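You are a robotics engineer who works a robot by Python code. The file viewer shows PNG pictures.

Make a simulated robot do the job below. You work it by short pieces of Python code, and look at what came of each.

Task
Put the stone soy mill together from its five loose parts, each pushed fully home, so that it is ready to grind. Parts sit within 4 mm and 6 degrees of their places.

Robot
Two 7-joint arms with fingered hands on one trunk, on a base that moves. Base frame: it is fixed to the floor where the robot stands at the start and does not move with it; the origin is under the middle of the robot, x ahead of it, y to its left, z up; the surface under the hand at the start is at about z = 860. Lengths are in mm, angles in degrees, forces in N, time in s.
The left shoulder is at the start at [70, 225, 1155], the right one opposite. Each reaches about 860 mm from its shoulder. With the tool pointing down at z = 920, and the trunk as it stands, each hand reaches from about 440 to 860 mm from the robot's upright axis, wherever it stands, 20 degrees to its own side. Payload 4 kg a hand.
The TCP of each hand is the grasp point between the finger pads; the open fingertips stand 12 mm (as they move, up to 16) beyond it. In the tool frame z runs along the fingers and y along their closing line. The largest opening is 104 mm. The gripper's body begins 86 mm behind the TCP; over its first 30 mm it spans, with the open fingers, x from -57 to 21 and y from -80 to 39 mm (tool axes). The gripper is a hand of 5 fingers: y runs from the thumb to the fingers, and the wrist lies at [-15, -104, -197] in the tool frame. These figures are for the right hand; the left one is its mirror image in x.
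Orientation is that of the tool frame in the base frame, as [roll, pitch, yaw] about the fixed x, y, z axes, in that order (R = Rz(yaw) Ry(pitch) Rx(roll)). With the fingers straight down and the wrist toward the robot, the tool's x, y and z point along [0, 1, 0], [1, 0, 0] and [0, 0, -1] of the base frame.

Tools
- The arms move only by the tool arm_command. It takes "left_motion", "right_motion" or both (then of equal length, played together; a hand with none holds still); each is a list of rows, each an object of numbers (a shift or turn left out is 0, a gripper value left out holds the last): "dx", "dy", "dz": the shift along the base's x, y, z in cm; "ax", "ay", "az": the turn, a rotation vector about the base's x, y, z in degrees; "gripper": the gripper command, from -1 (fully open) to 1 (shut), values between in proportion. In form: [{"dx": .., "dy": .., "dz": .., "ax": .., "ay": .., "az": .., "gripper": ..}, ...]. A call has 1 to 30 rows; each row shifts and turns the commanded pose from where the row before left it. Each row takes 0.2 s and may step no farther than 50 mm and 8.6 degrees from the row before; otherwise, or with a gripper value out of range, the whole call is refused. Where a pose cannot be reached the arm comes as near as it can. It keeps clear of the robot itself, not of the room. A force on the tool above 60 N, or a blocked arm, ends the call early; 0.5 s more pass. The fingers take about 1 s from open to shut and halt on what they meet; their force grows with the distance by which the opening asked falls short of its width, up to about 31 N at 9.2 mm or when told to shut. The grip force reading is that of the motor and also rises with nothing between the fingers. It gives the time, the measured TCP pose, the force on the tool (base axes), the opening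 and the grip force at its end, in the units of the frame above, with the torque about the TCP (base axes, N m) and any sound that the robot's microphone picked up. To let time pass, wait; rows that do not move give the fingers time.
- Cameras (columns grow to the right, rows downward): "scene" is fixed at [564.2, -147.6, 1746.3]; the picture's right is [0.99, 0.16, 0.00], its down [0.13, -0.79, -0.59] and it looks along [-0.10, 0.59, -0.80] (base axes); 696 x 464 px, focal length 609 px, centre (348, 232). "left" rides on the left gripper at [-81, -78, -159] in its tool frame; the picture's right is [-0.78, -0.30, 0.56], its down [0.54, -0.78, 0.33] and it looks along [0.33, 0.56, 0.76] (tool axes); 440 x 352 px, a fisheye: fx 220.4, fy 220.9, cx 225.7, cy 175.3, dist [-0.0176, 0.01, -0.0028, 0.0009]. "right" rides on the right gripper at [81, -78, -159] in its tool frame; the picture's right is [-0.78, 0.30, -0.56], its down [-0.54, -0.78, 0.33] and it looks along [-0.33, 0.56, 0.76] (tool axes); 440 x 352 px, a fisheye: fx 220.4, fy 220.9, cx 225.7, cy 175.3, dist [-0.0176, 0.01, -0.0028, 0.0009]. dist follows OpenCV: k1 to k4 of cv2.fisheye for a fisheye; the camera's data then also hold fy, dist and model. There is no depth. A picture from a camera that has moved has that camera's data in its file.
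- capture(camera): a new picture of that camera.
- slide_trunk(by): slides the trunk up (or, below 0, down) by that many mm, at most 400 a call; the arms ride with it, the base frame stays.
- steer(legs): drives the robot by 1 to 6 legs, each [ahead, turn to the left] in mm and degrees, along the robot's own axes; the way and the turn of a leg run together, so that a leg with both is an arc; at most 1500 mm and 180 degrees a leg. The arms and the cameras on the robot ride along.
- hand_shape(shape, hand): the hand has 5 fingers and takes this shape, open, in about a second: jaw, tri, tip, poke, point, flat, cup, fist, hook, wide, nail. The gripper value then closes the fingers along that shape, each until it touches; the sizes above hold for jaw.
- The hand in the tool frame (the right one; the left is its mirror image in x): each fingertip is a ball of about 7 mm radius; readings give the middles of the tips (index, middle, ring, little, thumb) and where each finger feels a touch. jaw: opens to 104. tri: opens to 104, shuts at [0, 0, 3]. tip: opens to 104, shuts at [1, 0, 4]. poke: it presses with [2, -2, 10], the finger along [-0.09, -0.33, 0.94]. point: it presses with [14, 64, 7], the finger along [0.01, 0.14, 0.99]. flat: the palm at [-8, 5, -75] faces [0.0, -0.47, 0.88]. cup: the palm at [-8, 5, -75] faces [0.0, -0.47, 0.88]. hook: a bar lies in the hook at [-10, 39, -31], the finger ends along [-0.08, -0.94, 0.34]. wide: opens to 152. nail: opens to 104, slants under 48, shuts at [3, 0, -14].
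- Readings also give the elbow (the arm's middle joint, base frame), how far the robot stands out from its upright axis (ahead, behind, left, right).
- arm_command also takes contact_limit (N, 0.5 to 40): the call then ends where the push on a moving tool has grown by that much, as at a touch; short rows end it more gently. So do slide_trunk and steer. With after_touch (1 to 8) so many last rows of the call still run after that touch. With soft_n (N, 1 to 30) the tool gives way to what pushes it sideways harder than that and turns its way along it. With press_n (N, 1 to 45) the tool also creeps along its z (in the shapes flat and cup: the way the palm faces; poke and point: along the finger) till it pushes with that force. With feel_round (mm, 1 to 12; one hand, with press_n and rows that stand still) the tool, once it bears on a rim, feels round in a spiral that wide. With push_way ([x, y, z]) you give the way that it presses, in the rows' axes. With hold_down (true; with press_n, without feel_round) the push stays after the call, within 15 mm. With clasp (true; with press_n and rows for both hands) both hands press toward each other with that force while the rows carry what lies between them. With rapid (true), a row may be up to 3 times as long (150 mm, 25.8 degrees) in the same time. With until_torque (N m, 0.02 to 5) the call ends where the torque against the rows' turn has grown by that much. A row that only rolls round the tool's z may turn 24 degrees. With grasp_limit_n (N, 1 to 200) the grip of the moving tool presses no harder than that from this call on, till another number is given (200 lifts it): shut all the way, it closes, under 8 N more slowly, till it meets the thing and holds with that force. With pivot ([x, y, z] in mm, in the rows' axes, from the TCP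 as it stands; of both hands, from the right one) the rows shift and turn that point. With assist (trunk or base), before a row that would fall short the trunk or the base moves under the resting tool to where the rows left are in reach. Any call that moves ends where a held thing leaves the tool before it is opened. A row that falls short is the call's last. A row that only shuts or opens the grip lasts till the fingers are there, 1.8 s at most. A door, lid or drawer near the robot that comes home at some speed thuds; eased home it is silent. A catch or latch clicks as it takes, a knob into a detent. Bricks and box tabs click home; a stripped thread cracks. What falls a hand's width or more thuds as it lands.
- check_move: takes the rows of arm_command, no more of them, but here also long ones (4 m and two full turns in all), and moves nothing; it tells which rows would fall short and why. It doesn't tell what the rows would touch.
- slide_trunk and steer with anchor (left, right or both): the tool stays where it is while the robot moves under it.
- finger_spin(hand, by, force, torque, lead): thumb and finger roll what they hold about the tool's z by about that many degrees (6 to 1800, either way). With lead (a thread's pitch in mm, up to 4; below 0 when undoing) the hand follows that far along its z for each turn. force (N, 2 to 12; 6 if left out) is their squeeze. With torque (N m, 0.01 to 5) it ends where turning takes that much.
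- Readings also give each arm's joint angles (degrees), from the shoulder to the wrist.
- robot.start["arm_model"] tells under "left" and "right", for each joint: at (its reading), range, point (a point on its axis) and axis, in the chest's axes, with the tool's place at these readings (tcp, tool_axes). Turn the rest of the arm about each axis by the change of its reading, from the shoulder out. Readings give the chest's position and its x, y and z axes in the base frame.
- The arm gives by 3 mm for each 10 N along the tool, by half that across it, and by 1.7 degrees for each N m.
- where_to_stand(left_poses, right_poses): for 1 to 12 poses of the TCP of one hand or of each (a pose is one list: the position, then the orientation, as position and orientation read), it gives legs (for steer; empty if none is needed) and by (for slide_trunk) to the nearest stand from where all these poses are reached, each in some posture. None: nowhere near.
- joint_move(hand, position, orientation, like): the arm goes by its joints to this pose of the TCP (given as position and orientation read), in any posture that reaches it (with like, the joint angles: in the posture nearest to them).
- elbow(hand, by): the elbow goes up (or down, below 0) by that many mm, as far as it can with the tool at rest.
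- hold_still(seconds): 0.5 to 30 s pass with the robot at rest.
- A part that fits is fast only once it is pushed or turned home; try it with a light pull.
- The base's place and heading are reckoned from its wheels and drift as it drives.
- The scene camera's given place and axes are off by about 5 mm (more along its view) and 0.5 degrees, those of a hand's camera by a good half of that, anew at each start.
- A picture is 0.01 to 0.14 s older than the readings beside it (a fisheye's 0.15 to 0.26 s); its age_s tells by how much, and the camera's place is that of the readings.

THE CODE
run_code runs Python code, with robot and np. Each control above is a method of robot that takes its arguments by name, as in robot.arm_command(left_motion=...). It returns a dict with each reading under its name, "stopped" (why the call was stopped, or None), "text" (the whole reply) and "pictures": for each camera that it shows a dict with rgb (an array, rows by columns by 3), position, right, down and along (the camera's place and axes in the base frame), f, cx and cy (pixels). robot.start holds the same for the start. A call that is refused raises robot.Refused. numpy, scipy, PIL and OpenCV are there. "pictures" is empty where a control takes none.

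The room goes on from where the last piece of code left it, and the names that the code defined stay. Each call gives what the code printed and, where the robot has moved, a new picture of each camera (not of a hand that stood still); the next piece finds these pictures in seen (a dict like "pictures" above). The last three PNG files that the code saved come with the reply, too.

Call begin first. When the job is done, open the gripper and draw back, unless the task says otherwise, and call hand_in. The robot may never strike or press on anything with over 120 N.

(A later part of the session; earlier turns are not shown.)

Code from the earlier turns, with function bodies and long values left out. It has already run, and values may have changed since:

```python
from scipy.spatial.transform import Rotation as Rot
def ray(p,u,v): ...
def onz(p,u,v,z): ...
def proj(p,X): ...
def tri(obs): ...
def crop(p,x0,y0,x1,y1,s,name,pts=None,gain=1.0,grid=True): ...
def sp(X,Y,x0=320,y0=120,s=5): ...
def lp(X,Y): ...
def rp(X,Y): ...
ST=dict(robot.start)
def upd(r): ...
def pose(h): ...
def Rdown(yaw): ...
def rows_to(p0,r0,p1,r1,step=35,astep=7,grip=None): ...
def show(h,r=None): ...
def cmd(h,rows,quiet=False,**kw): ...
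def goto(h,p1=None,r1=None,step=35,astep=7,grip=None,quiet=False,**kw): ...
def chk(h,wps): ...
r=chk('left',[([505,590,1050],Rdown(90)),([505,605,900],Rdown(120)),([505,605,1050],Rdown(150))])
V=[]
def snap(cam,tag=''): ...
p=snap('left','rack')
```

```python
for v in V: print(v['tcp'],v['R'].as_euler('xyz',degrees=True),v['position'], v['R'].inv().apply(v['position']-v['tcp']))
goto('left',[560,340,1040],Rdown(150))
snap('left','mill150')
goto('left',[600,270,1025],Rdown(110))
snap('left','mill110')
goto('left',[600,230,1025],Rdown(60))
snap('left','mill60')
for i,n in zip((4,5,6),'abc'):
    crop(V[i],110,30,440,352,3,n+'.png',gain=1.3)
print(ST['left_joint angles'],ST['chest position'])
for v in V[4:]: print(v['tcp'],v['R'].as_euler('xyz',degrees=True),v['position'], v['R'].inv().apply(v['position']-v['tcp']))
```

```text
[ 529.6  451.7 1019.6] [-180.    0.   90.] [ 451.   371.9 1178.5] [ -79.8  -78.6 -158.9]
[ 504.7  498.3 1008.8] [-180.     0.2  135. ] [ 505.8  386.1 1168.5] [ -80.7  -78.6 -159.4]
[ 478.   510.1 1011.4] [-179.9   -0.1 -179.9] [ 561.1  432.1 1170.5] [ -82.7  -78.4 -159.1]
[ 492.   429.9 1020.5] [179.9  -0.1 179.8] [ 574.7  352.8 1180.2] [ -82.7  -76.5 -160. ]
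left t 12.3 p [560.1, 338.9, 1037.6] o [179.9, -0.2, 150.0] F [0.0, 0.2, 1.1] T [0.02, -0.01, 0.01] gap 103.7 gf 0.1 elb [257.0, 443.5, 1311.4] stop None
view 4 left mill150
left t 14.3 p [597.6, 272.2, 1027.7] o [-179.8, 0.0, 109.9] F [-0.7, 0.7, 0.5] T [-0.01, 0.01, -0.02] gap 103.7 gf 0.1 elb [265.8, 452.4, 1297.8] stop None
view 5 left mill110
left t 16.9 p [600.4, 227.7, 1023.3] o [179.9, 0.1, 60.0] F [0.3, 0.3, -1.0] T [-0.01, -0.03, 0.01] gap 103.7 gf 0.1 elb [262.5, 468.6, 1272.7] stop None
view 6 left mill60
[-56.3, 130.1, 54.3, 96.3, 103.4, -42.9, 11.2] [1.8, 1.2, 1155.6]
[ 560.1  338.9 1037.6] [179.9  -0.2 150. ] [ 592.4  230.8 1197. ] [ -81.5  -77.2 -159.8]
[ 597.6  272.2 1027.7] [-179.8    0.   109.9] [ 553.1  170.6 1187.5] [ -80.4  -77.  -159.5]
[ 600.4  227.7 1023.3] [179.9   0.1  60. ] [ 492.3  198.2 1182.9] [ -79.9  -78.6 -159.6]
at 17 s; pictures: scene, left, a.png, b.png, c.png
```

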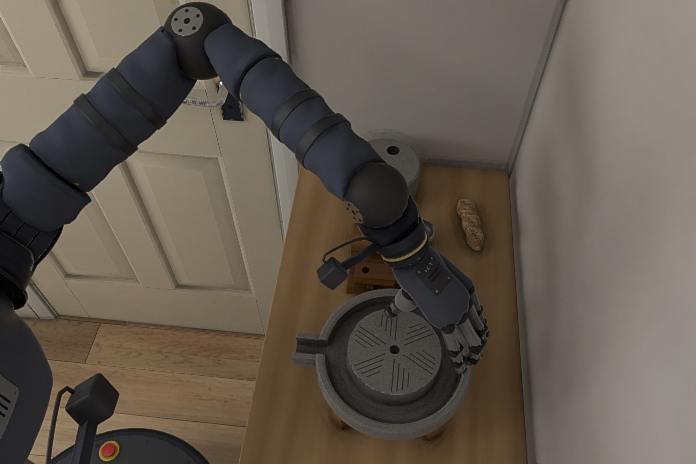

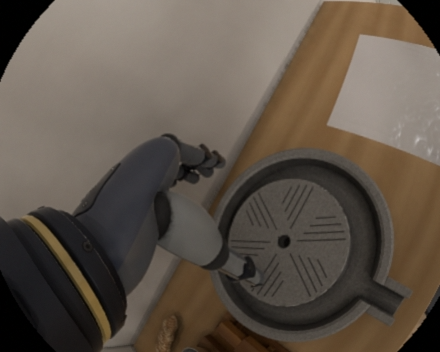

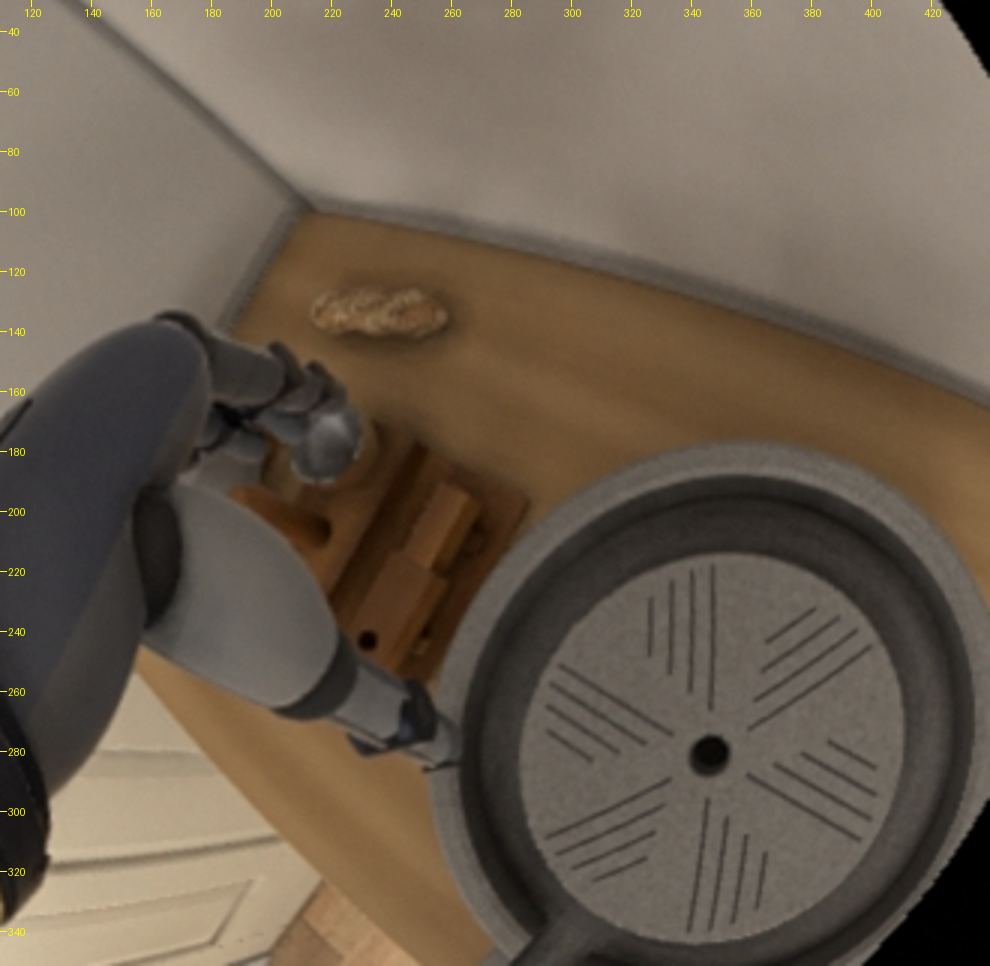

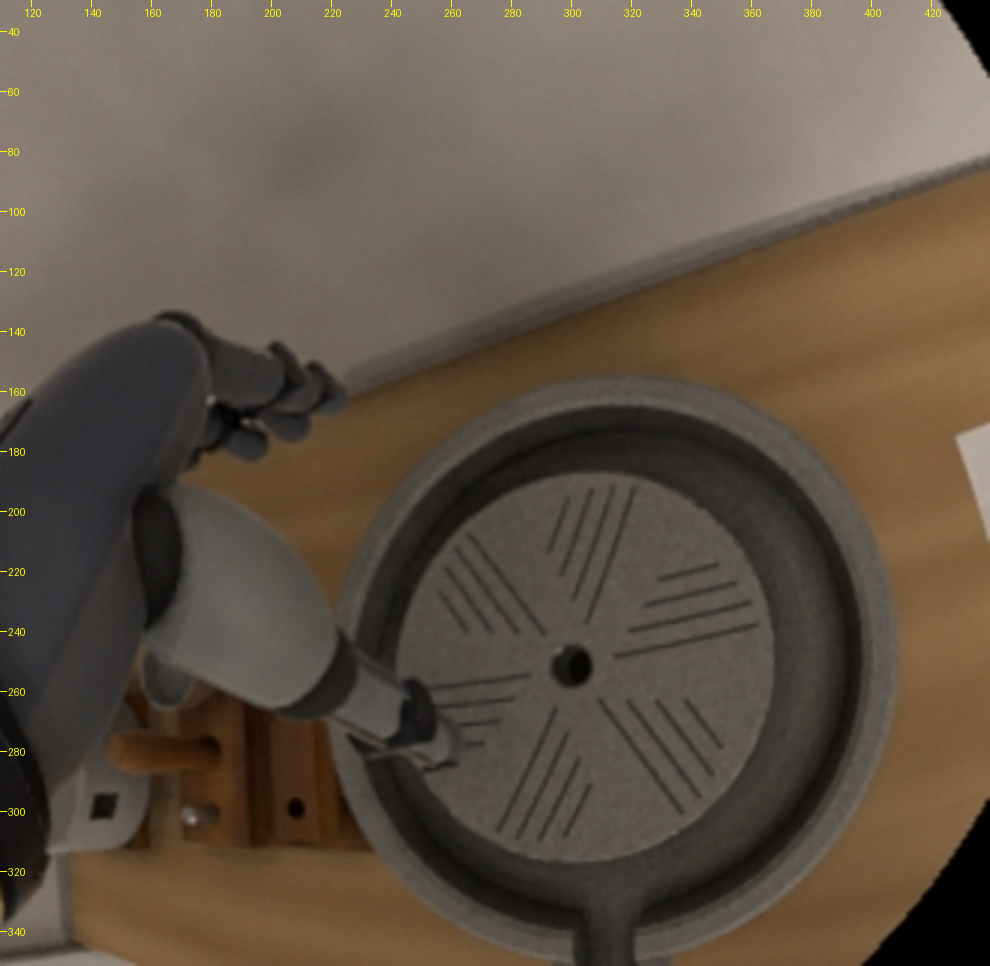

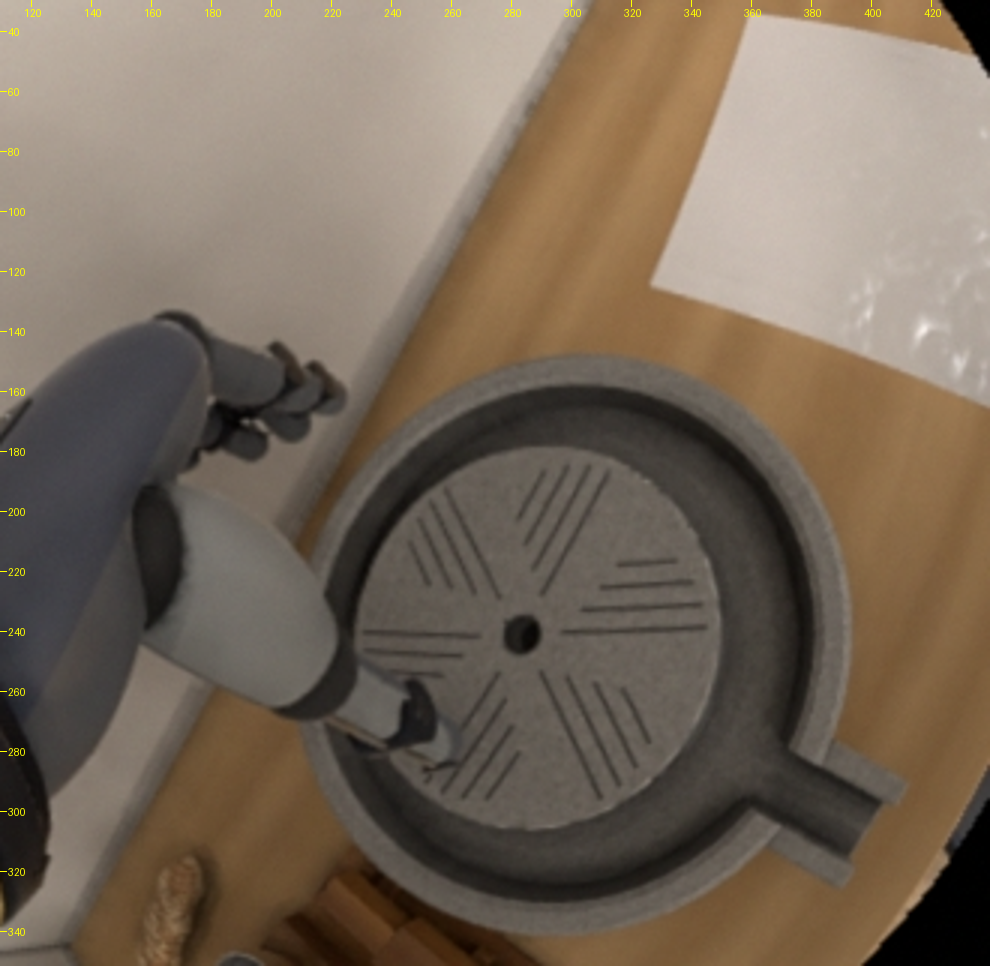

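```python
from scipy.optimize import least_squares
def c3(X,Y): return (110+X/3-.5,30+Y/3-.5)
def c4(X,Y): return (120+X/4-.5,40+Y/4-.5)
def blob(p,u,v,r=9,dark=True):
    g=p['rgb'].astype(float).mean(2); u0,v0=int(round(u)),int(round(v))
    w=g[v0-r:v0+r+1,u0-r:u0+r+1]; yy,xx=np.mgrid[-r:r+1,-r:r+1]
    rr=np.hypot(xx,yy); bg=np.median(w[(rr>r-1.5)&(rr<=r)])
    if not dark: w=-w;bg=-bg
    lo=np.percentile(w[rr<r*0.55],70)
    m=np.clip((bg-w)/(bg-lo),0,1); m=np.clip((m-0.25)/0.5,0,1)*(rr<r-0.5)
    return (u0+(m*xx).sum()/m.sum(),v0+(m*yy).sum()/m.sum())
OBS={
'bed':{0:blob(V[0],404,85),4:blob(V[4],*c3(709,755),11),5:blob(V[5],*c3(572,665),11),6:blob(V[6],*c3(522,634),11)},
'armhole':{0:blob(V[0],*c4(807,779),8),1:blob(V[1],*c3(700,681),8),2:blob(V[2],*c3(633,801),8),3:blob(V[3],*c3(543,652),8),4:blob(V[4],*c3(368,640),6),5:blob(V[5],*c3(296,808),6)},
'pin':{0:c4(616,915),1:c3(520,657),2:c3(534,659),3:c3(450,524),5:c3(190,816)},
'feed':{0:c4(192,993),2:c3(408,310),3:c3(350,242)},
'sq':{0:c4(430,1004),1:c3(368,613),2:c3(450,517),3:c3(380,407),5:c3(103,806)},
'funnel':{0:c4(492,681),1:c3(568,440),2:c3(718,529),3:c3(605,401)},
'a_of':{0:c4(798,850),1:c3(656,718),2:c3(585,793),3:c3(496,643)},
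'a_on':{0:c4(876,801),1:c3(721,731),2:c3(615,847),3:c3(530,700)},
'a_if':{0:c4(700,682),1:c3(692,557),2:c3(724,711),3:c3(622,567)},
'a_in':{0:c4(773,633),1:c3(761,565),2:c3(755,772),3:c3(654,620)},
't_f':{0:c4(651,571),1:c3(724,452),2:c3(826,656),3:c3(712,514),4:c3(437,483)},
't_n':{0:c4(699,541),1:c3(768,456),2:c3(847,695),3:c3(734,548),4:c3(465,491)},
'rackc':{0:c4(935,807),1:c3(748,760),2:c3(616,871),3:c3(537,737)},
'rackc2':{0:c4(737,509),1:c3(810,447),2:c3(888,711),3:c3(786,576),4:c3(528,496)},
}
CAMT={'left':np.array([-81,-78,-159.]),'right':np.array([81,-78,-159.])}
def camfix(p,x,mode=0,dp=np.zeros(3)):
    q=dict(p); M=np.stack([p['right'],p['down'],p['along']],1)
    pos=np.array(p['position'],float) if mode==0 else p['tcp']+p['R'].apply(CAMT[p['cam']])
    q['position']=pos+M@x[:3]+dp; M2=M@Rot.from_rotvec(x[3:6],degrees=True).as_matrix()
    q['right'],q['down'],q['along']=M2.T; return q
def BA(OBS,mode,sig=None):
    names=list(OBS); X0=np.concatenate([tri([(V[i],*uv) for i,uv in OBS[n].items()])[0] for n in names])
    ids=sorted({i for n in names for i in OBS[n]})
    def f(z):
        x=z[:6];X=z[6:6+3*len(names)].reshape(-1,3);D=z[6+3*len(names):].reshape(-1,3);res=[x[:3]/3*0.4,x[3:]/0.3*0.4]
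        C={i:camfix(V[i],x,mode,D[k] if sig else np.zeros(3)) for k,i in enumerate(ids)}
        if sig: res.append(D.ravel()/sig*0.4)
        for n,Xn in zip(names,X):
            for i,uv in OBS[n].items(): res.append(proj(C[i],Xn)[0]-uv)
        return np.concatenate(res)
    s=least_squares(f,np.concatenate([np.zeros(6),X0,np.zeros(3*len(ids) if sig else 0)]),loss='soft_l1',f_scale=0.7)
    print('mode',mode,'rms',np.sqrt(np.mean(s.fun**2)),'cam',np.round(s.x[:6],2).tolist())
    if sig: print(dict(zip(ids,np.round(s.x[6+3*len(names):].reshape(-1,3),1).tolist())))
    return s.x[:6],dict(zip(names,s.x[6:6+3*len(names)].reshape(-1,3)))
for m,sg in ((0,None),(1,None),(0,1.0)):
    xl,W=BA(OBS,m,sg); print(W)
```

```text
mode 0 rms 0.37059578209766114 cam [-1.11, 0.95, 0.24, -0.13, -0.18, -0.17]
{'bed': array([563.3, 227. , 975.5]), 'armhole': array([496.8, 404.6, 892.4]), 'pin': array([484.1, 478.6, 903.7]), 'feed': array([509.4, 641.2, 939.3]), 'sq': array([478.9, 549. , 917.2]), 'funnel': array([575.6, 484.4, 915.4]), 'a_of': array([478.4, 417.4, 893.4]), 'a_on': array([480.5, 388.8, 886. ]), 'a_if': array([544.8, 422.7, 892.2]), 'a_in': array([547. , 393.6, 892.9]), 't_f': array([590.5, 420.6, 893.7]), 't_n': array([592. , 401.8, 893.2]), 'rackc': array([470. , 372.9, 862.7]), 'rackc2': array([608.8, 382.9, 864.5])}
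mode 1 rms 0.4468196074265399 cam [-0.38, 3.13, 0.09, 0.09, 0.3, -0.06]
{'bed': array([561.2, 224.7, 974.3]), 'armhole': array([496. , 402.2, 888. ]), 'pin': array([483.4, 477.2, 898.4]), 'feed': array([509.7, 642.2, 933.5]), 'sq': array([478.5, 548.8, 911.4]), 'funnel': array([576.4, 482.6, 909.9]), 'a_of': array([477.4, 415.4, 887.4]), 'a_on': array([479.2, 386.2, 879.9]), 'a_if': array([544.6, 420.3, 887.1]), 'a_in': array([546.7, 390.6, 887.3]), 't_f': array([590.6, 417.7, 889.1]), 't_n': array([592.2, 398.8, 889.1]), 'rackc': array([468.5, 370. , 855.8]), 'rackc2': array([609. , 379.4, 860.5])}
mode 0 rms 0.3134278993490633 cam [-0.72, 1.32, -0.05, -0.01, -0.17, -0.06]
{0: [-0.1, -0.0, 0.2], 1: [0.4, 0.2, 0.2], 2: [0.2, 0.0, 0.6], 3: [-0.4, -0.0, -0.5], 4: [-0.3, -0.0, -0.6], 5: [0.1, -0.5, -0.1], 6: [0.1, 0.4, 0.1]}
{'bed': array([563.1, 226.7, 975.2]), 'armhole': array([496.8, 404.4, 891.8]), 'pin': array([484.3, 478.7, 903. ]), 'feed': array([509.9, 642.4, 938.2]), 'sq': array([479.3, 549.5, 916.4]), 'funnel': array([576.1, 484.2, 914.8]), 'a_of': array([478.4, 417.4, 892.7]), 'a_on': array([480.4, 388.7, 885.4]), 'a_if': array([545. , 422.5, 891.7]), 'a_in': array([547.1, 393.3, 892.6]), 't_f': array([590.7, 420.2, 893.3]), 't_n': array([592.2, 401.4, 893. ]), 'rackc': array([469.9, 372.8, 862.2]), 'rackc2': array([608.9, 382.4, 864.4])}
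at 17 s; pictures: none, as the robot has not moved
```

```python
xl,W=BA(OBS,0,0.5)
def C(i): 
    return camfix(V[i],xl) if V[i]['cam']=='left' else V[i]
def tri2(d): return tri([(C(i),*uv) for i,uv in d.items()])
print('rack top corner',tri2({0:c4(592,997),1:c3(467,682),2:c3(482,630),3:c3(414,512)}))
print('rack top corner2',tri2({0:c4(738,922),1:c3(588,720),2:c3(538,740),3:c3(463,603)}))
print('handle top',tri2({0:c4(494,803),1:c3(505,548),2:c3(587,597),3:c3(476,443)}))
def circ(c,r,n=36):
    a=np.linspace(0,2*np.pi,n,endpoint=False);return np.array(c)+np.stack([r*np.cos(a),r*np.sin(a),0*a],1)
def fitcirc(pts):
    pts=np.array(pts);s=least_squares(lambda z:np.hypot(pts[:,0]-z[0],pts[:,1]-z[1])-z[2],[*pts[:,:2].mean(0),30]);return s.x,s.fun
print('stone',fitcirc([onz(C(2),*c3(*a),938.5) for a in [(450,256),(380,272),(330,335),(308,440),(340,485),(410,503),(480,478),(535,410),(548,350),(515,275)]]))
print('bed',fitcirc([onz(C(5),*c3(*a),975.3) for a in [(590,470),(775,655),(580,862),(397,660),(720,520),(715,805),(450,530),(450,810)]]))
print('funnel',fitcirc([onz(C(2),*c3(*a),915) for a in [(720,461),(785,528),(718,599),(653,530)]]))
pts=np.vstack([circ([*W['pin'][:2],902.5],6,12),circ([*W['pin'][:2],882],6,12),circ(W['feed'],11,16),circ(W['armhole'],6,12),circ([498,606,938.5],63,60)])
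crop(C(2),200,100,410,330,5,'a.png',pts,1.4)
crop(C(5),130,230,230,330,9,'b.png',pts,1.6)
crop(C(0),210,160,370,310,7,'c.png',pts,1.6)
```

```text
mode 0 rms 0.3202076695948976 cam [-0.97, 1.21, 0.13, -0.07, -0.14, -0.09]
{0: [-0.1, -0.1, 0.1], 1: [0.4, 0.1, 0.1], 2: [0.1, 0.1, 0.3], 3: [-0.4, -0.0, -0.3], 4: [-0.1, -0.0, -0.2], 5: [0.1, -0.4, -0.1], 6: [0.0, 0.3, 0.1]}
rack top corner (array([462.6, 504.7, 885.6]), [0.2, 0.8, 0.7, 0.9])
rack top corner2 (array([466.4, 447. , 882.3]), [0.3, 1.2, 0.9, 1.0])
handle top (array([523.2, 480.8, 952.8]), [1.3, 1.2, 0.8, 0.5])
stone (array([499.9, 609. ,  62.1]), array([-1.5,  3. , -2.5,  1.2, -0.1, -0.7,  0.4,  0.2,  0.1, -0.1]))
bed (array([563.9, 227.6,  66.1]), array([-0.6, -0.2,  0. , -0.6, -0.2,  0.7,  1.3, -0.4]))
funnel (array([575.4, 484.5,  26.5]), array([ 0.1, -0.1,  0.1, -0.1]))
at 17 s; pictures: a.png, b.png, c.png
```

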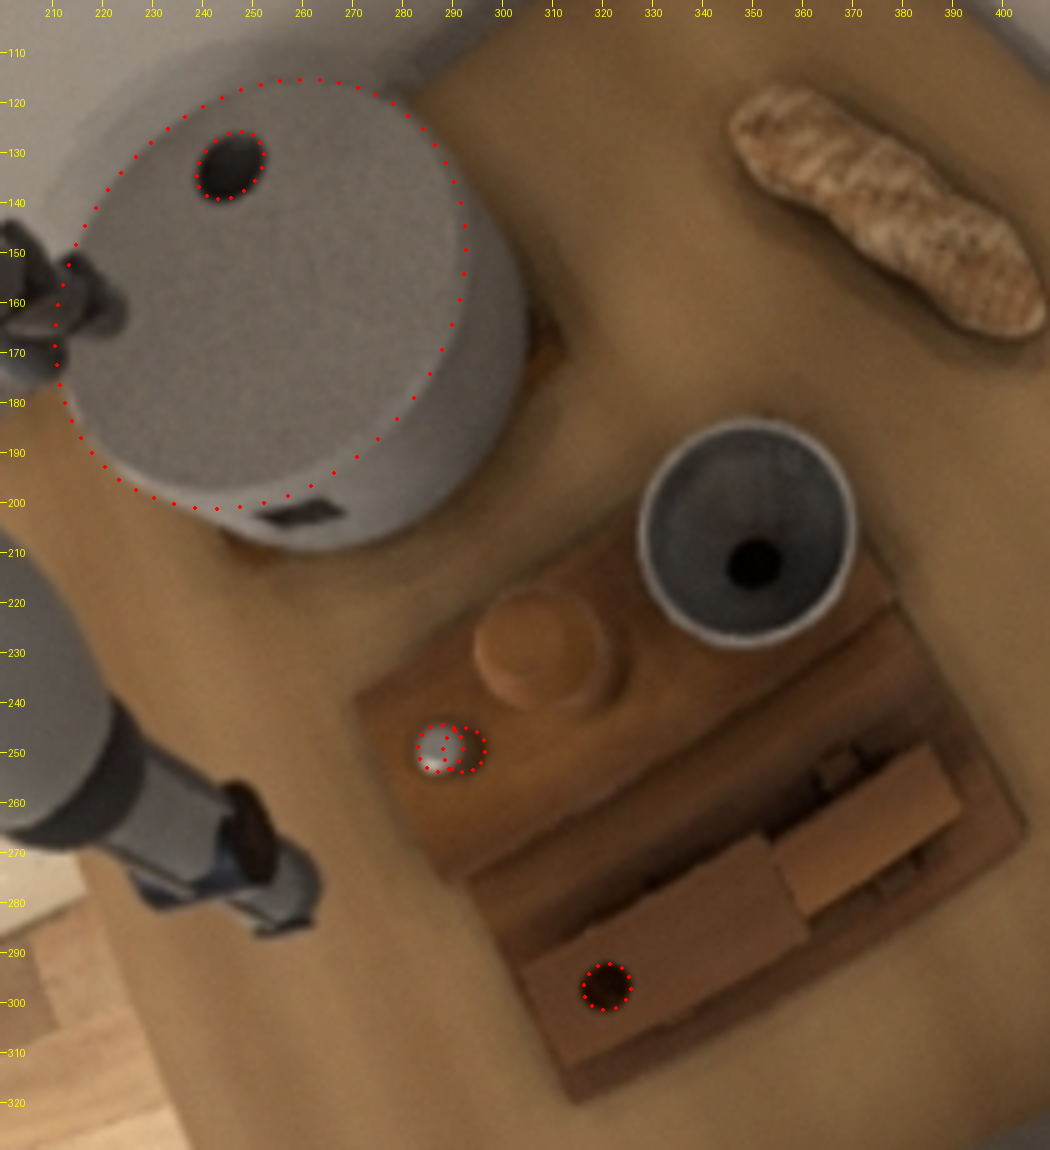

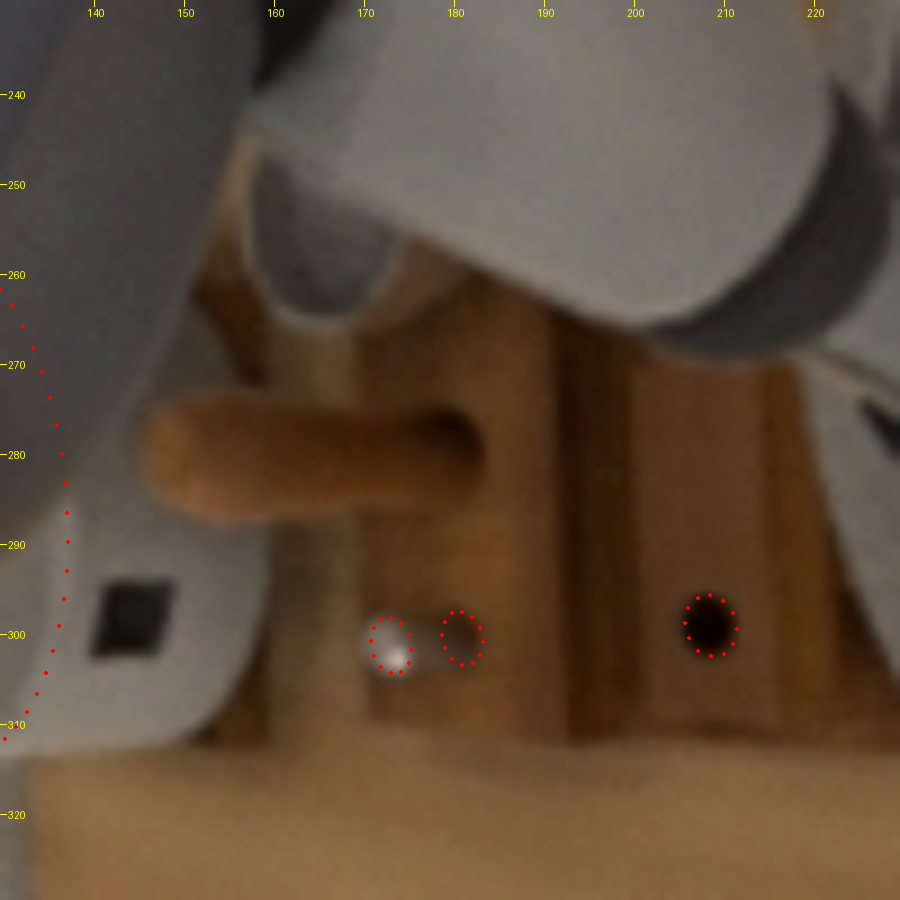

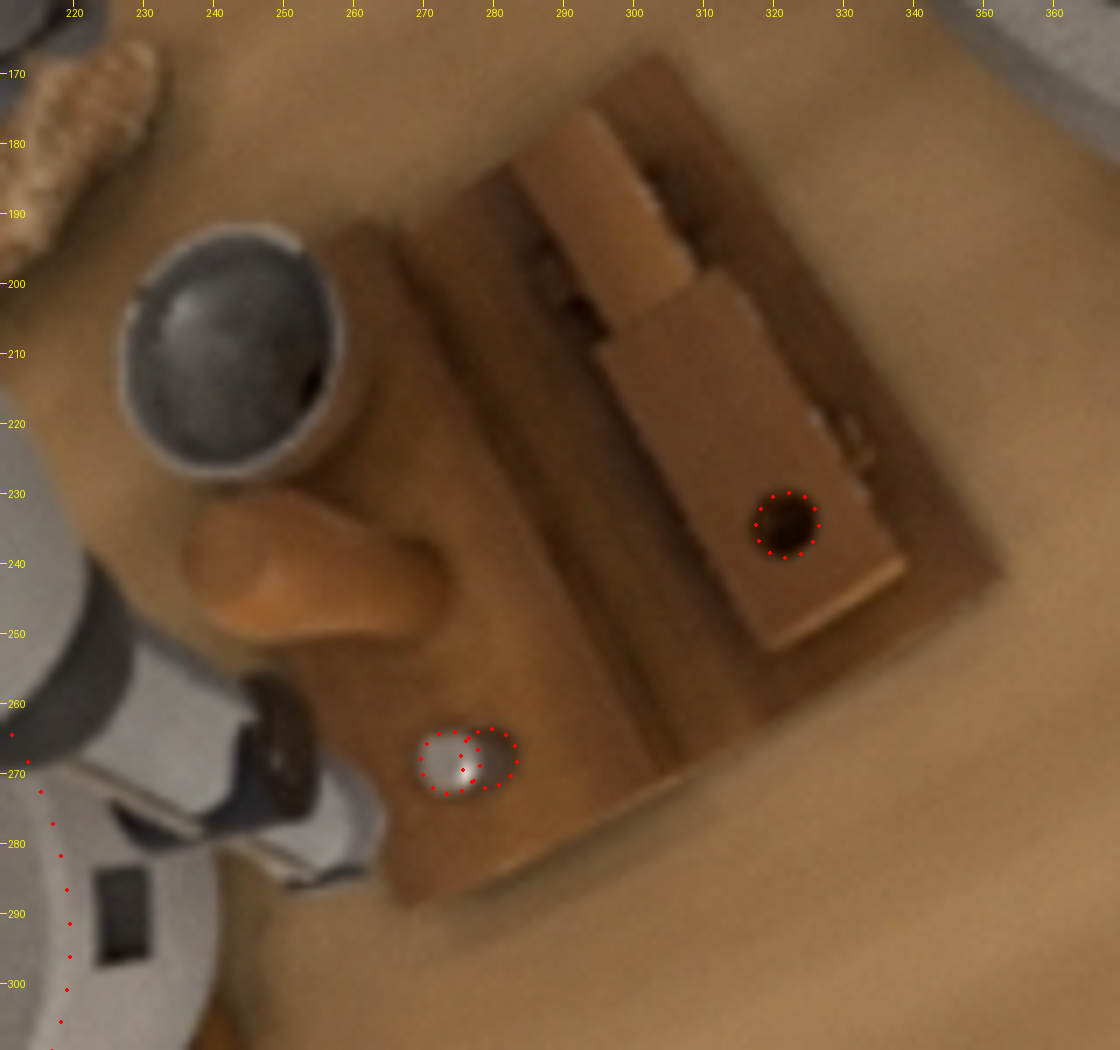

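```python
CAMR={'left':np.array([[-0.78,-0.30,0.56],[0.54,-0.78,0.33],[0.33,0.56,0.76]]).T}
# tool->camera rotation from the stored views
CAMR['left']=Rot.from_matrix([v['R'].inv().as_matrix()@np.stack([v['right'],v['down'],v['along']],1) for v in V if v['cam']=='left']).mean()
print(np.round(CAMR['left'].as_matrix().T,3).tolist())
CAMT['left']=np.mean([v['R'].inv().apply(v['position']-v['tcp']) for v in V],0); print(CAMT['left'])
CAMT['left']=np.array([-81,-78,-159.3])
def campose(p,h):
    R=Rot.from_matrix(np.stack([p['right'],p['down'],p['along']],1))*CAMR[h].inv()
    return np.array(p['position'])-R.apply(CAMT[h]),R
CP={}
def cur(h):
    if h in CAMR:
        p=robot.capture(camera=h)['pictures'][h]; return campose(p,h)
    return pose(h)
def goto(h,p1=None,r1=None,step=35,astep=7,grip=None,quiet=False,**kw):
    p0,r0=cur(h)
    if p1 is None:p1=p0
    if r1 is None:r1=r0
    rows=rows_to(p0,r0,p1,r1,step,astep,grip)
    for i in range(0,len(rows),30):
        r=cmd(h,rows[i:i+30],quiet=quiet,**kw)
        if r['stopped']: break
    if not quiet:
        p,R=cur(h);print('   cam-derived',p,R.as_euler('xyz',degrees=True))
    return r
goto('left',[560,300,1050],Rdown(110))
goto('left',[484,478,1020],Rdown(168))
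r=upd(robot.hand_shape(shape='tri',hand='left'));print(r['left_fingertips'])
for g in (0,0.4,0.8):
    r=cmd('left',[dict(gripper=g)]);print(g,r['left_fingertips'],cur('left')[0])
r=cmd('left',[dict(gripper=0.35)]);print(r['left_fingertips'])
print(r['text'])
```

```text
[[-0.776, -0.296, 0.557], [0.535, -0.777, 0.332], [0.334, 0.555, 0.762]]
[ -81.1  -77.8 -159.5]
left t 19.3 p [558.3, 299.9, 1053.1] o [-179.9, 0.2, 110.5] F [-0.5, 0.8, 0.7] T [0.01, -0.02, -0.02] gap 103.7 gf 0.0 elb [216.6, 467.6, 1322.7] stop None
   cam-derived [ 559.6  301.2 1053.6] [-180.     0.   110.4]
left t 21.7 p [482.8, 476.1, 1018.4] o [-179.9, 0.0, 168.2] F [-0.3, 0.3, 0.1] T [0.03, 0.0, 0.01] gap 103.7 gf 0.0 elb [175.0, 503.7, 1298.2] stop None
   cam-derived [ 484.4  476.6 1015.5] [-179.9   -0.   168.2]
[[-8.4, 57.9, 3.1], [8.9, 59.7, 4.0], [24.5, -6.9, -52.1], [36.0, -8.8, -55.2], [-0.6, -58.7, 2.5]]
left t 24.1 p [483.0, 476.2, 1018.2] o [-179.8, 0.0, 168.2] F [-1.1, -0.4, 0.4] T [0.01, 0.02, 0.02] gap 50.2 gf 0.1 elb [175.0, 503.7, 1298.2] stop None
0 [[-8.8, 31.6, 3.9], [8.8, 33.3, 4.6], [25.1, -7.3, -55.6], [36.4, -8.0, -62.3], [-0.4, -33.1, 3.7]] [ 484.5  476.6 1015.3]
left t 25.4 p [483.0, 476.1, 1018.3] o [-179.8, -0.1, 168.1] F [0.4, -0.8, 0.5] T [0.0, -0.02, 0.0] gap 30.5 gf 0.0 elb [175.0, 503.7, 1298.2] stop None
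0.4 [[-8.3, 21.9, 3.8], [8.6, 22.9, 4.3], [25.0, -6.8, -55.8], [36.1, -9.5, -62.3], [0.4, -23.1, 3.2]] [ 484.6  476.6 1015.3]
left t 26.7 p [483.0, 476.1, 1018.3] o [-179.8, -0.1, 168.1] F [0.0, -0.6, 0.7] T [-0.01, 0.01, -0.01] gap 10.6 gf 0.0 elb [175.0, 503.7, 1298.2] stop None
0.8 [[-8.4, 13.3, 3.8], [9.6, 12.9, 4.5], [25.0, -6.8, -55.8], [36.6, -8.3, -62.1], [0.5, -13.3, 2.4]] [ 484.6  476.6 1015.3]
left t 27.5 p [483.0, 476.1, 1018.3] o [-179.8, -0.1, 168.1] F [-1.0, 0.2, 0.1] T [-0.02, 0.03, 0.0] gap 33.0 gf 0.1 elb [175.0, 503.7, 1298.2] stop None
[[-8.5, 23.6, 3.7], [9.0, 24.0, 3.7], [25.0, -6.8, -55.8], [36.7, -7.5, -60.8], [1.4, -25.1, 3.2]]
time_s: 27.5
left_position: [483.0, 476.1, 1018.3]
left_orientation: [-179.8, -0.1, 168.1]
left_contact_force: [-1.0, 0.2, 0.1]
left_mean force: [0.06, -0.09, 0.14]
left_ft_torque: [-0.02, 0.03, 0.0]
left_finger_gap: 33.0
left_finger_force: 0.1
left_shape: tri
left_fingertips: [[-8.5, 23.6, 3.7], [9.0, 24.0, 3.7], [25.0, -6.8, -55.8], [36.7, -7.5, -60.8], [1.4, -25.1, 3.2]]
left_joint angles: [-30.8, 120.8, 24.4, 107.3, 77.7, -86.4, 113.1]
left_elbow: [175.0, 503.7, 1298.2]
right_position: [460.3, -117.6, 1199.9]
right_orientation: [179.9, 0.1, 90.0]
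right_contact_force: [-0.7, 0.1, -0.3]
right_mean force: [-0.07, -0.19, 0.21]
right_ft_torque: [0.05, 0.01, 0.0]
right_finger_gap: 103.4
right_finger_force: 0.0
right_shape: jaw
right_fingertips: [[5.9, 57.4, 2.7], [-11.8, 58.7, 3.7], [-27.5, 58.4, 0.1], [-42.8, 56.7, -19.0], [0.0, -58.9, 2.2]]
right_joint angles: [122.0, 39.8, -79.8, 113.2, 89.3, -97.9, 73.0]
right_elbow: [292.5, -421.4, 1299.3]
left joints allow a turn about the tool's z of: [250.0, -100.0]
trunk travel left (down, up): [-650.0, 290.0]
robot x, y, heading: [4.2, -0.6, 0.0]
stands out: [536.0, 270.0, 584.0, 489.0]
chest position: [1.5, -0.3, 1153.8]
chest axes: [[1.0, 0.0, -0.0001], [0.0, 1.0, -0.0001], [0.0001, 0.0001, 1.0]]
at 27 s; pictures: scene, left
```

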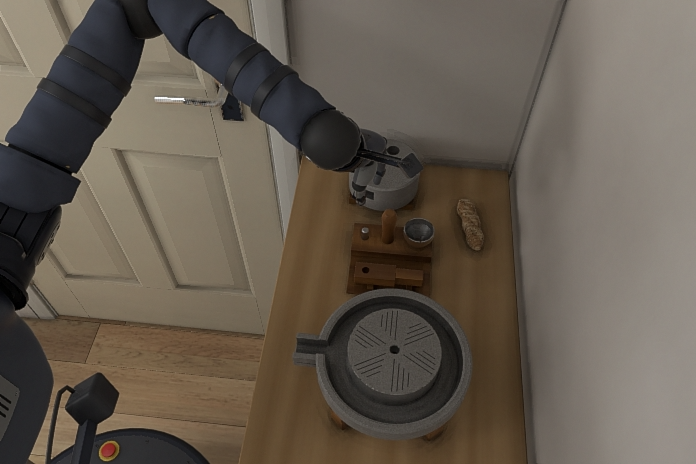

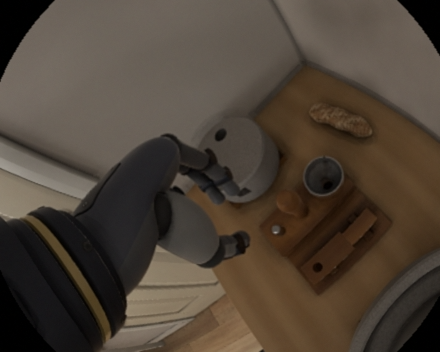

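```python
def fine(h,p1,r1,tol=0.6,n=2,**kw):
    for k in range(n+1):
        robot.hold_still(seconds=0.5)
        p,R=cur(h)
        e=np.linalg.norm(p-p1);ea=np.degrees((R*r1.inv()).magnitude())
        if (e<tol and ea<0.4) or k==n: break
        r=cmd(h,rows_to(p,R,p1,r1),quiet=True,**kw)
        if r['stopped']: print('STOP',r['stopped']);break
    print('   fine',k,p,R.as_euler('xyz',degrees=True))
def snap(cam,tag=''):
    upd(robot.hold_still(seconds=0.5))
    r=robot.capture(camera=cam); p=dict(r['pictures'][cam])
    if cam!='scene':
        p['tcp'],p['R']=campose(p,cam) if cam in CAMR else pose(cam)
        p['tips']=ST[cam+'_fingertips']
    p['cam']=cam;p['tag']=tag;V.append(p);print('view',len(V)-1,cam,tag);return len(V)-1
Rg=Rdown(168)
pg=np.array([*W['pin'][:2],0])-Rg.apply([0.2,1.3,0])
goto('left',pg+[0,0,975],Rg)
fine('left',pg+[0,0,975],Rg)
i=snap('left')
goto('left',pg+[0,0,925],Rg,step=12,contact_limit=4)
fine('left',pg+[0,0,925],Rg)
j=snap('left')
def tips(i): return V[i]['tcp']+V[i]['R'].apply(V[i]['tips'])
crop(C(j),180,140,340,290,6,'a.png',np.vstack([circ([*W['pin'][:2],902.5],6,12),circ([*W['pin'][:2],882],6,12),tips(j)]),1.5)
crop(C(i),180,140,340,290,6,'b.png',np.vstack([circ([*W['pin'][:2],902.5],6,12),circ([*W['pin'][:2],882],6,12),tips(i)]),1.5)
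k=snap('scene');crop(V[k],320,170,440,280,8,'c.png',None,1.6)
```

```text
left t 28.3 p [483.1, 478.5, 978.2] o [-179.8, 0.0, 167.7] F [0.5, 0.4, -0.5] T [0.0, -0.02, -0.02] gap 33.3 gf 0.0 elb [181.6, 509.0, 1283.1] stop None
   cam-derived [484.3 478.6 977.8] [-180.     0.   167.6]
   fine 2 [483.6 478.  974.4] [-179.9   -0.   168.2]
view 7 left 
left t 33.6 p [482.8, 476.6, 923.6] o [-179.9, 0.0, 168.2] F [0.1, 0.8, 0.7] T [-0.04, 0.01, 0.0] gap 33.3 gf 0.1 elb [204.6, 506.2, 1267.4] stop None
   cam-derived [483.8 477.1 924. ] [-179.9   -0.   168.2]
   fine 2 [485.5 476.5 926.5] [-179.9   -0.   168.1]
view 8 left 
view 9 scene
at 37 s; pictures: scene, left, a.png, b.png, c.png
```

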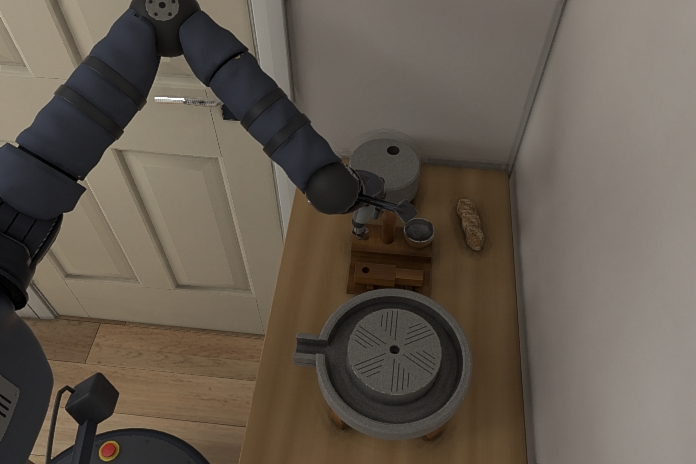

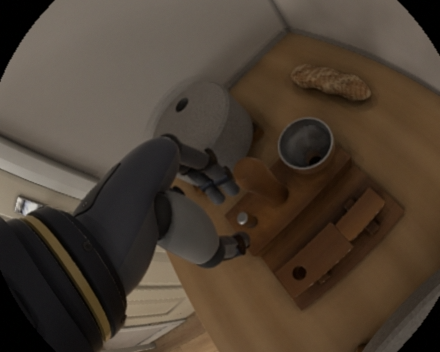

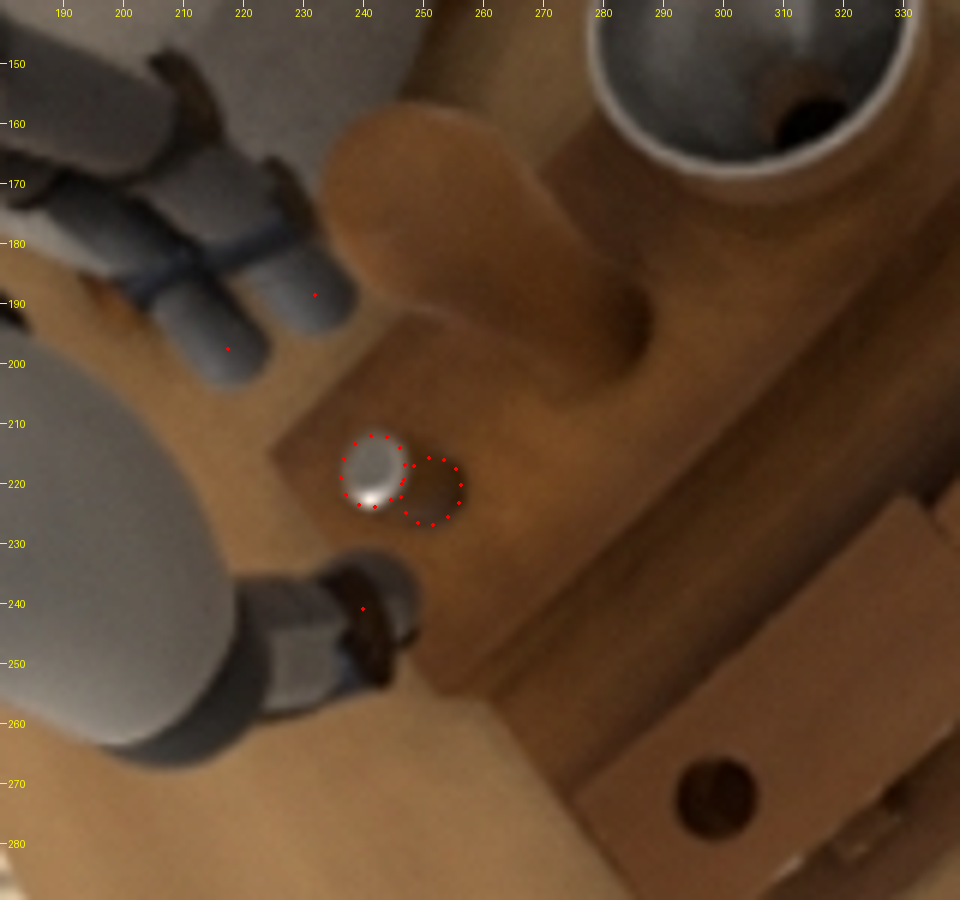

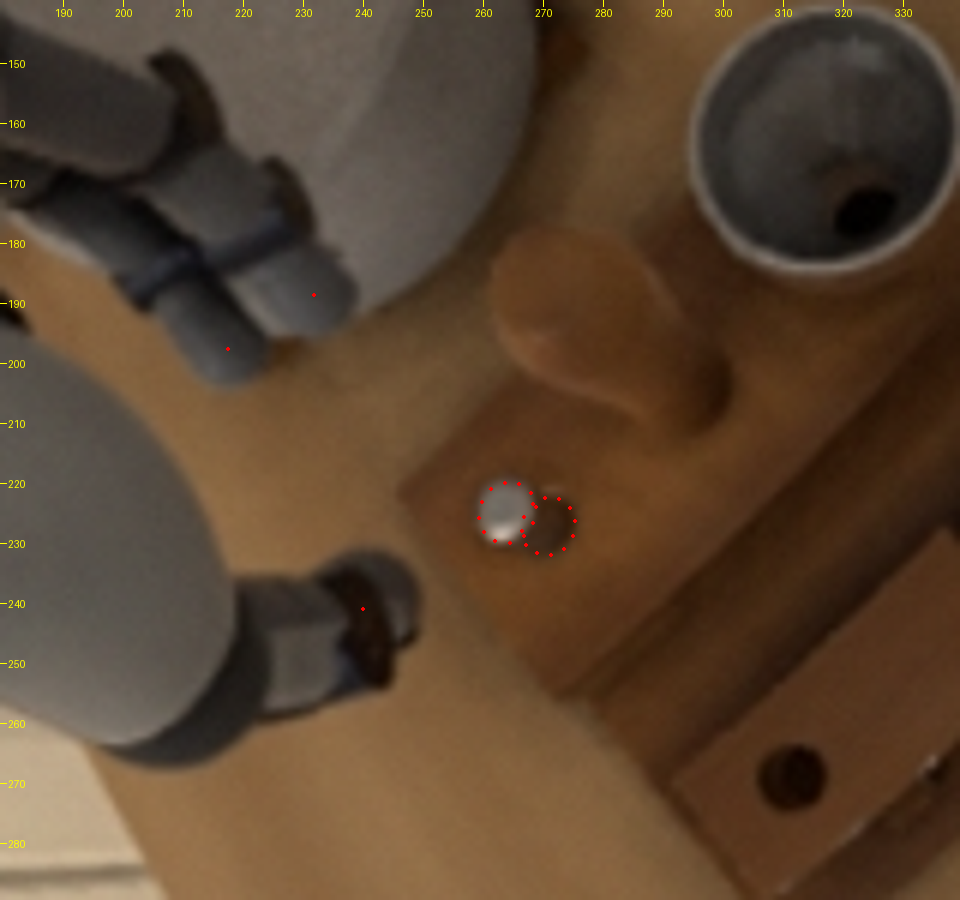

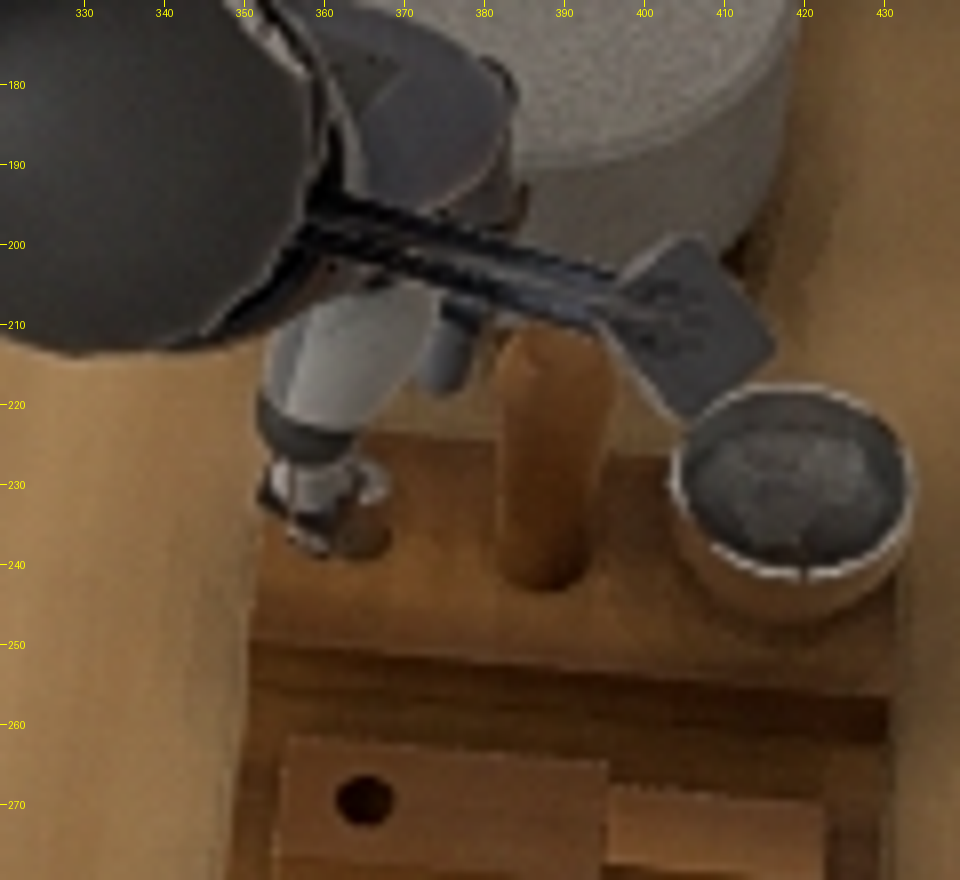

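```python
print(pg)
goto('left',pg+[0.3,0,897.5],Rg,step=8,contact_limit=4)
j=snap('left');print(V[j]['tcp'])
crop(C(j),180,140,300,270,7,'a.png',np.vstack([circ([*W['pin'][:2],902.5],6,12),circ([*W['pin'][:2],882],6,12),tips(j)]),1.5)
```

```text
[484.1 477.3  -0. ]
left t 38.6 p [483.7, 477.4, 895.1] o [-179.7, -0.1, 168.0] F [-0.3, -0.6, -0.4] T [-0.02, -0.03, -0.01] gap 33.3 gf 0.1 elb [219.0, 502.1, 1265.5] stop None
   cam-derived [484.6 478.1 895.7] [-179.8   -0.1  168.1]
view 10 left 
[484.5 478.  895.8]
at 39 s; pictures: scene, left, a.png
```

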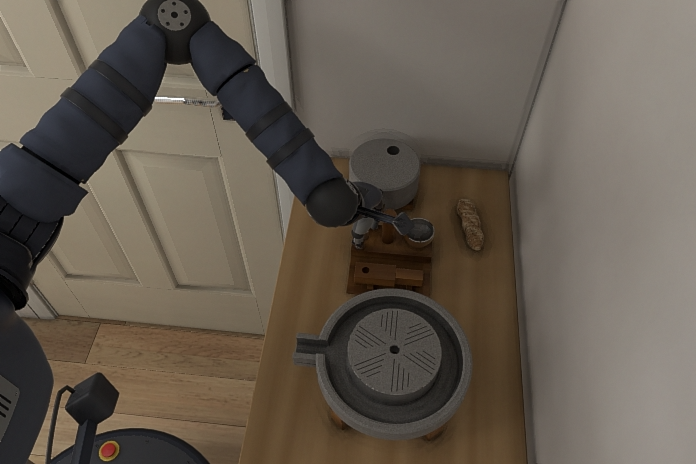

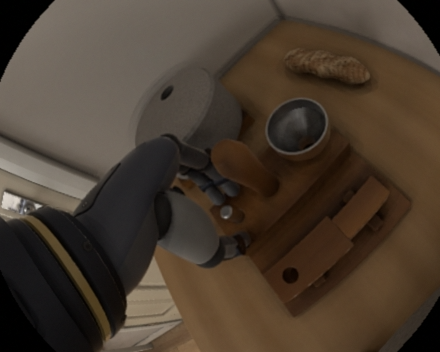

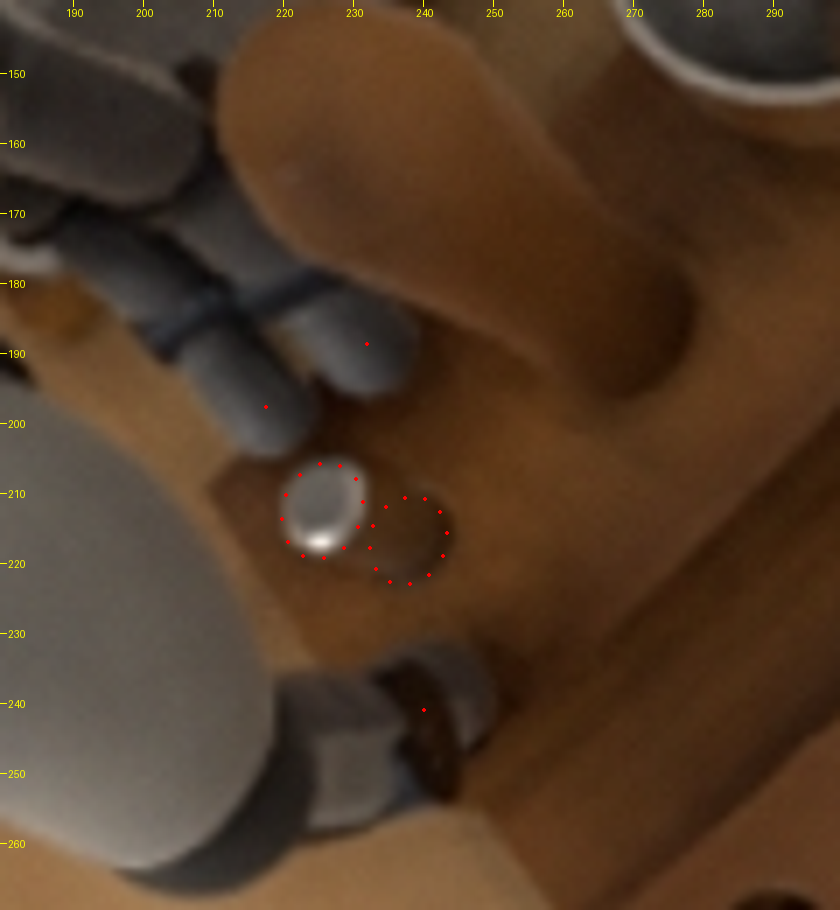

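```python
def text(r):
    skip=('joint angles','elbow','chest','stands out','trunk travel','robot x','joints allow','_shape')
    print(' | '.join(l for l in r['text'].split('\n') if not any(s in l for s in skip) and not l.startswith(OTHER)))
OTHER='right_'
r=cmd('left',[dict(gripper=0.65)])
r=cmd('left',[dict(gripper=1)],grasp_limit_n=18);text(r)
j0=snap('left');print(V[j0]['tcp'])
r=cmd('left',[dict(dz=0.3)]*3,contact_limit=12);text(r)
j=snap('left');print(V[j]['tcp'])
crop(C(j0),180,160,290,260,8,'a.png',np.vstack([circ([*W['pin'][:2],902.5],6,12),circ([*W['pin'][:2],882],6,12),tips(j0)]),1.5)
crop(C(j),180,160,290,260,8,'b.png',np.vstack([circ([*W['pin'][:2],882],6,12),tips(j)]),1.5)
```

```text
left t 40.4 p [483.7, 477.3, 895.3] o [-179.8, 0.0, 168.2] F [0.0, 0.7, -0.2] T [0.03, -0.03, 0.01] gap 16.8 gf 0.1 elb [215.1, 499.2, 1260.5] stop None
left t 41.9 p [483.7, 477.0, 895.1] o [-179.8, 0.0, 168.2] F [0.1, -0.3, -0.1] T [-0.01, 0.03, -0.02] gap 2.6 gf 18.0 elb [218.9, 499.7, 1259.5] stop None
time_s: 41.9 | left_position: [483.7, 477.0, 895.1] | left_orientation: [-179.8, 0.0, 168.2] | left_contact_force: [0.1, -0.3, -0.1] | left_mean force: [-0.2, -0.42, 0.03] | left_ft_torque: [-0.01, 0.03, -0.02] | left_finger_gap: 2.6 | left_finger_force: 18.0 | left_fingertips: [[-9.6, 6.5, 4.3], [9.9, 9.9, 3.2], [25.3, -7.0, -61.5], [35.9, -7.6, -67.2], [-0.8, -5.4, 1.7]] | left_touch: [[-5.1, 6.1, 4.4], [6.3, 7.1, 3.2], -, -, [-0.6, 0.4, 3.3]]
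view 11 left 
[484.1 477.9 895.7]
left t 43.3 p [483.3, 478.5, 904.7] o [-179.8, 0.0, 168.1] F [-0.7, -0.4, -0.9] T [0.0, 0.0, 0.0] gap 2.3 gf 17.9 elb [211.8, 503.6, 1262.4] stop None
time_s: 43.3 | left_position: [483.3, 478.5, 904.7] | left_orientation: [-179.8, 0.0, 168.1] | left_contact_force: [-0.7, -0.4, -0.9] | left_ft_torque: [0.0, 0.0, 0.0] | left_finger_gap: 2.3 | left_finger_force: 17.9 | left_fingertips: [[-9.6, 6.5, 4.3], [8.5, 10.2, 3.7], [25.0, -5.0, -64.1], [37.0, -4.8, -70.9], [-1.3, -3.7, 2.5]] | left_touch: [[-6.5, 6.9, 4.4], [6.6, 7.3, 4.2], -, -, [-0.3, 1.0, 2.3]]
view 12 left 
[483.1 478.3 905.1]
at 44 s; pictures: scene, left, a.png, b.png
```

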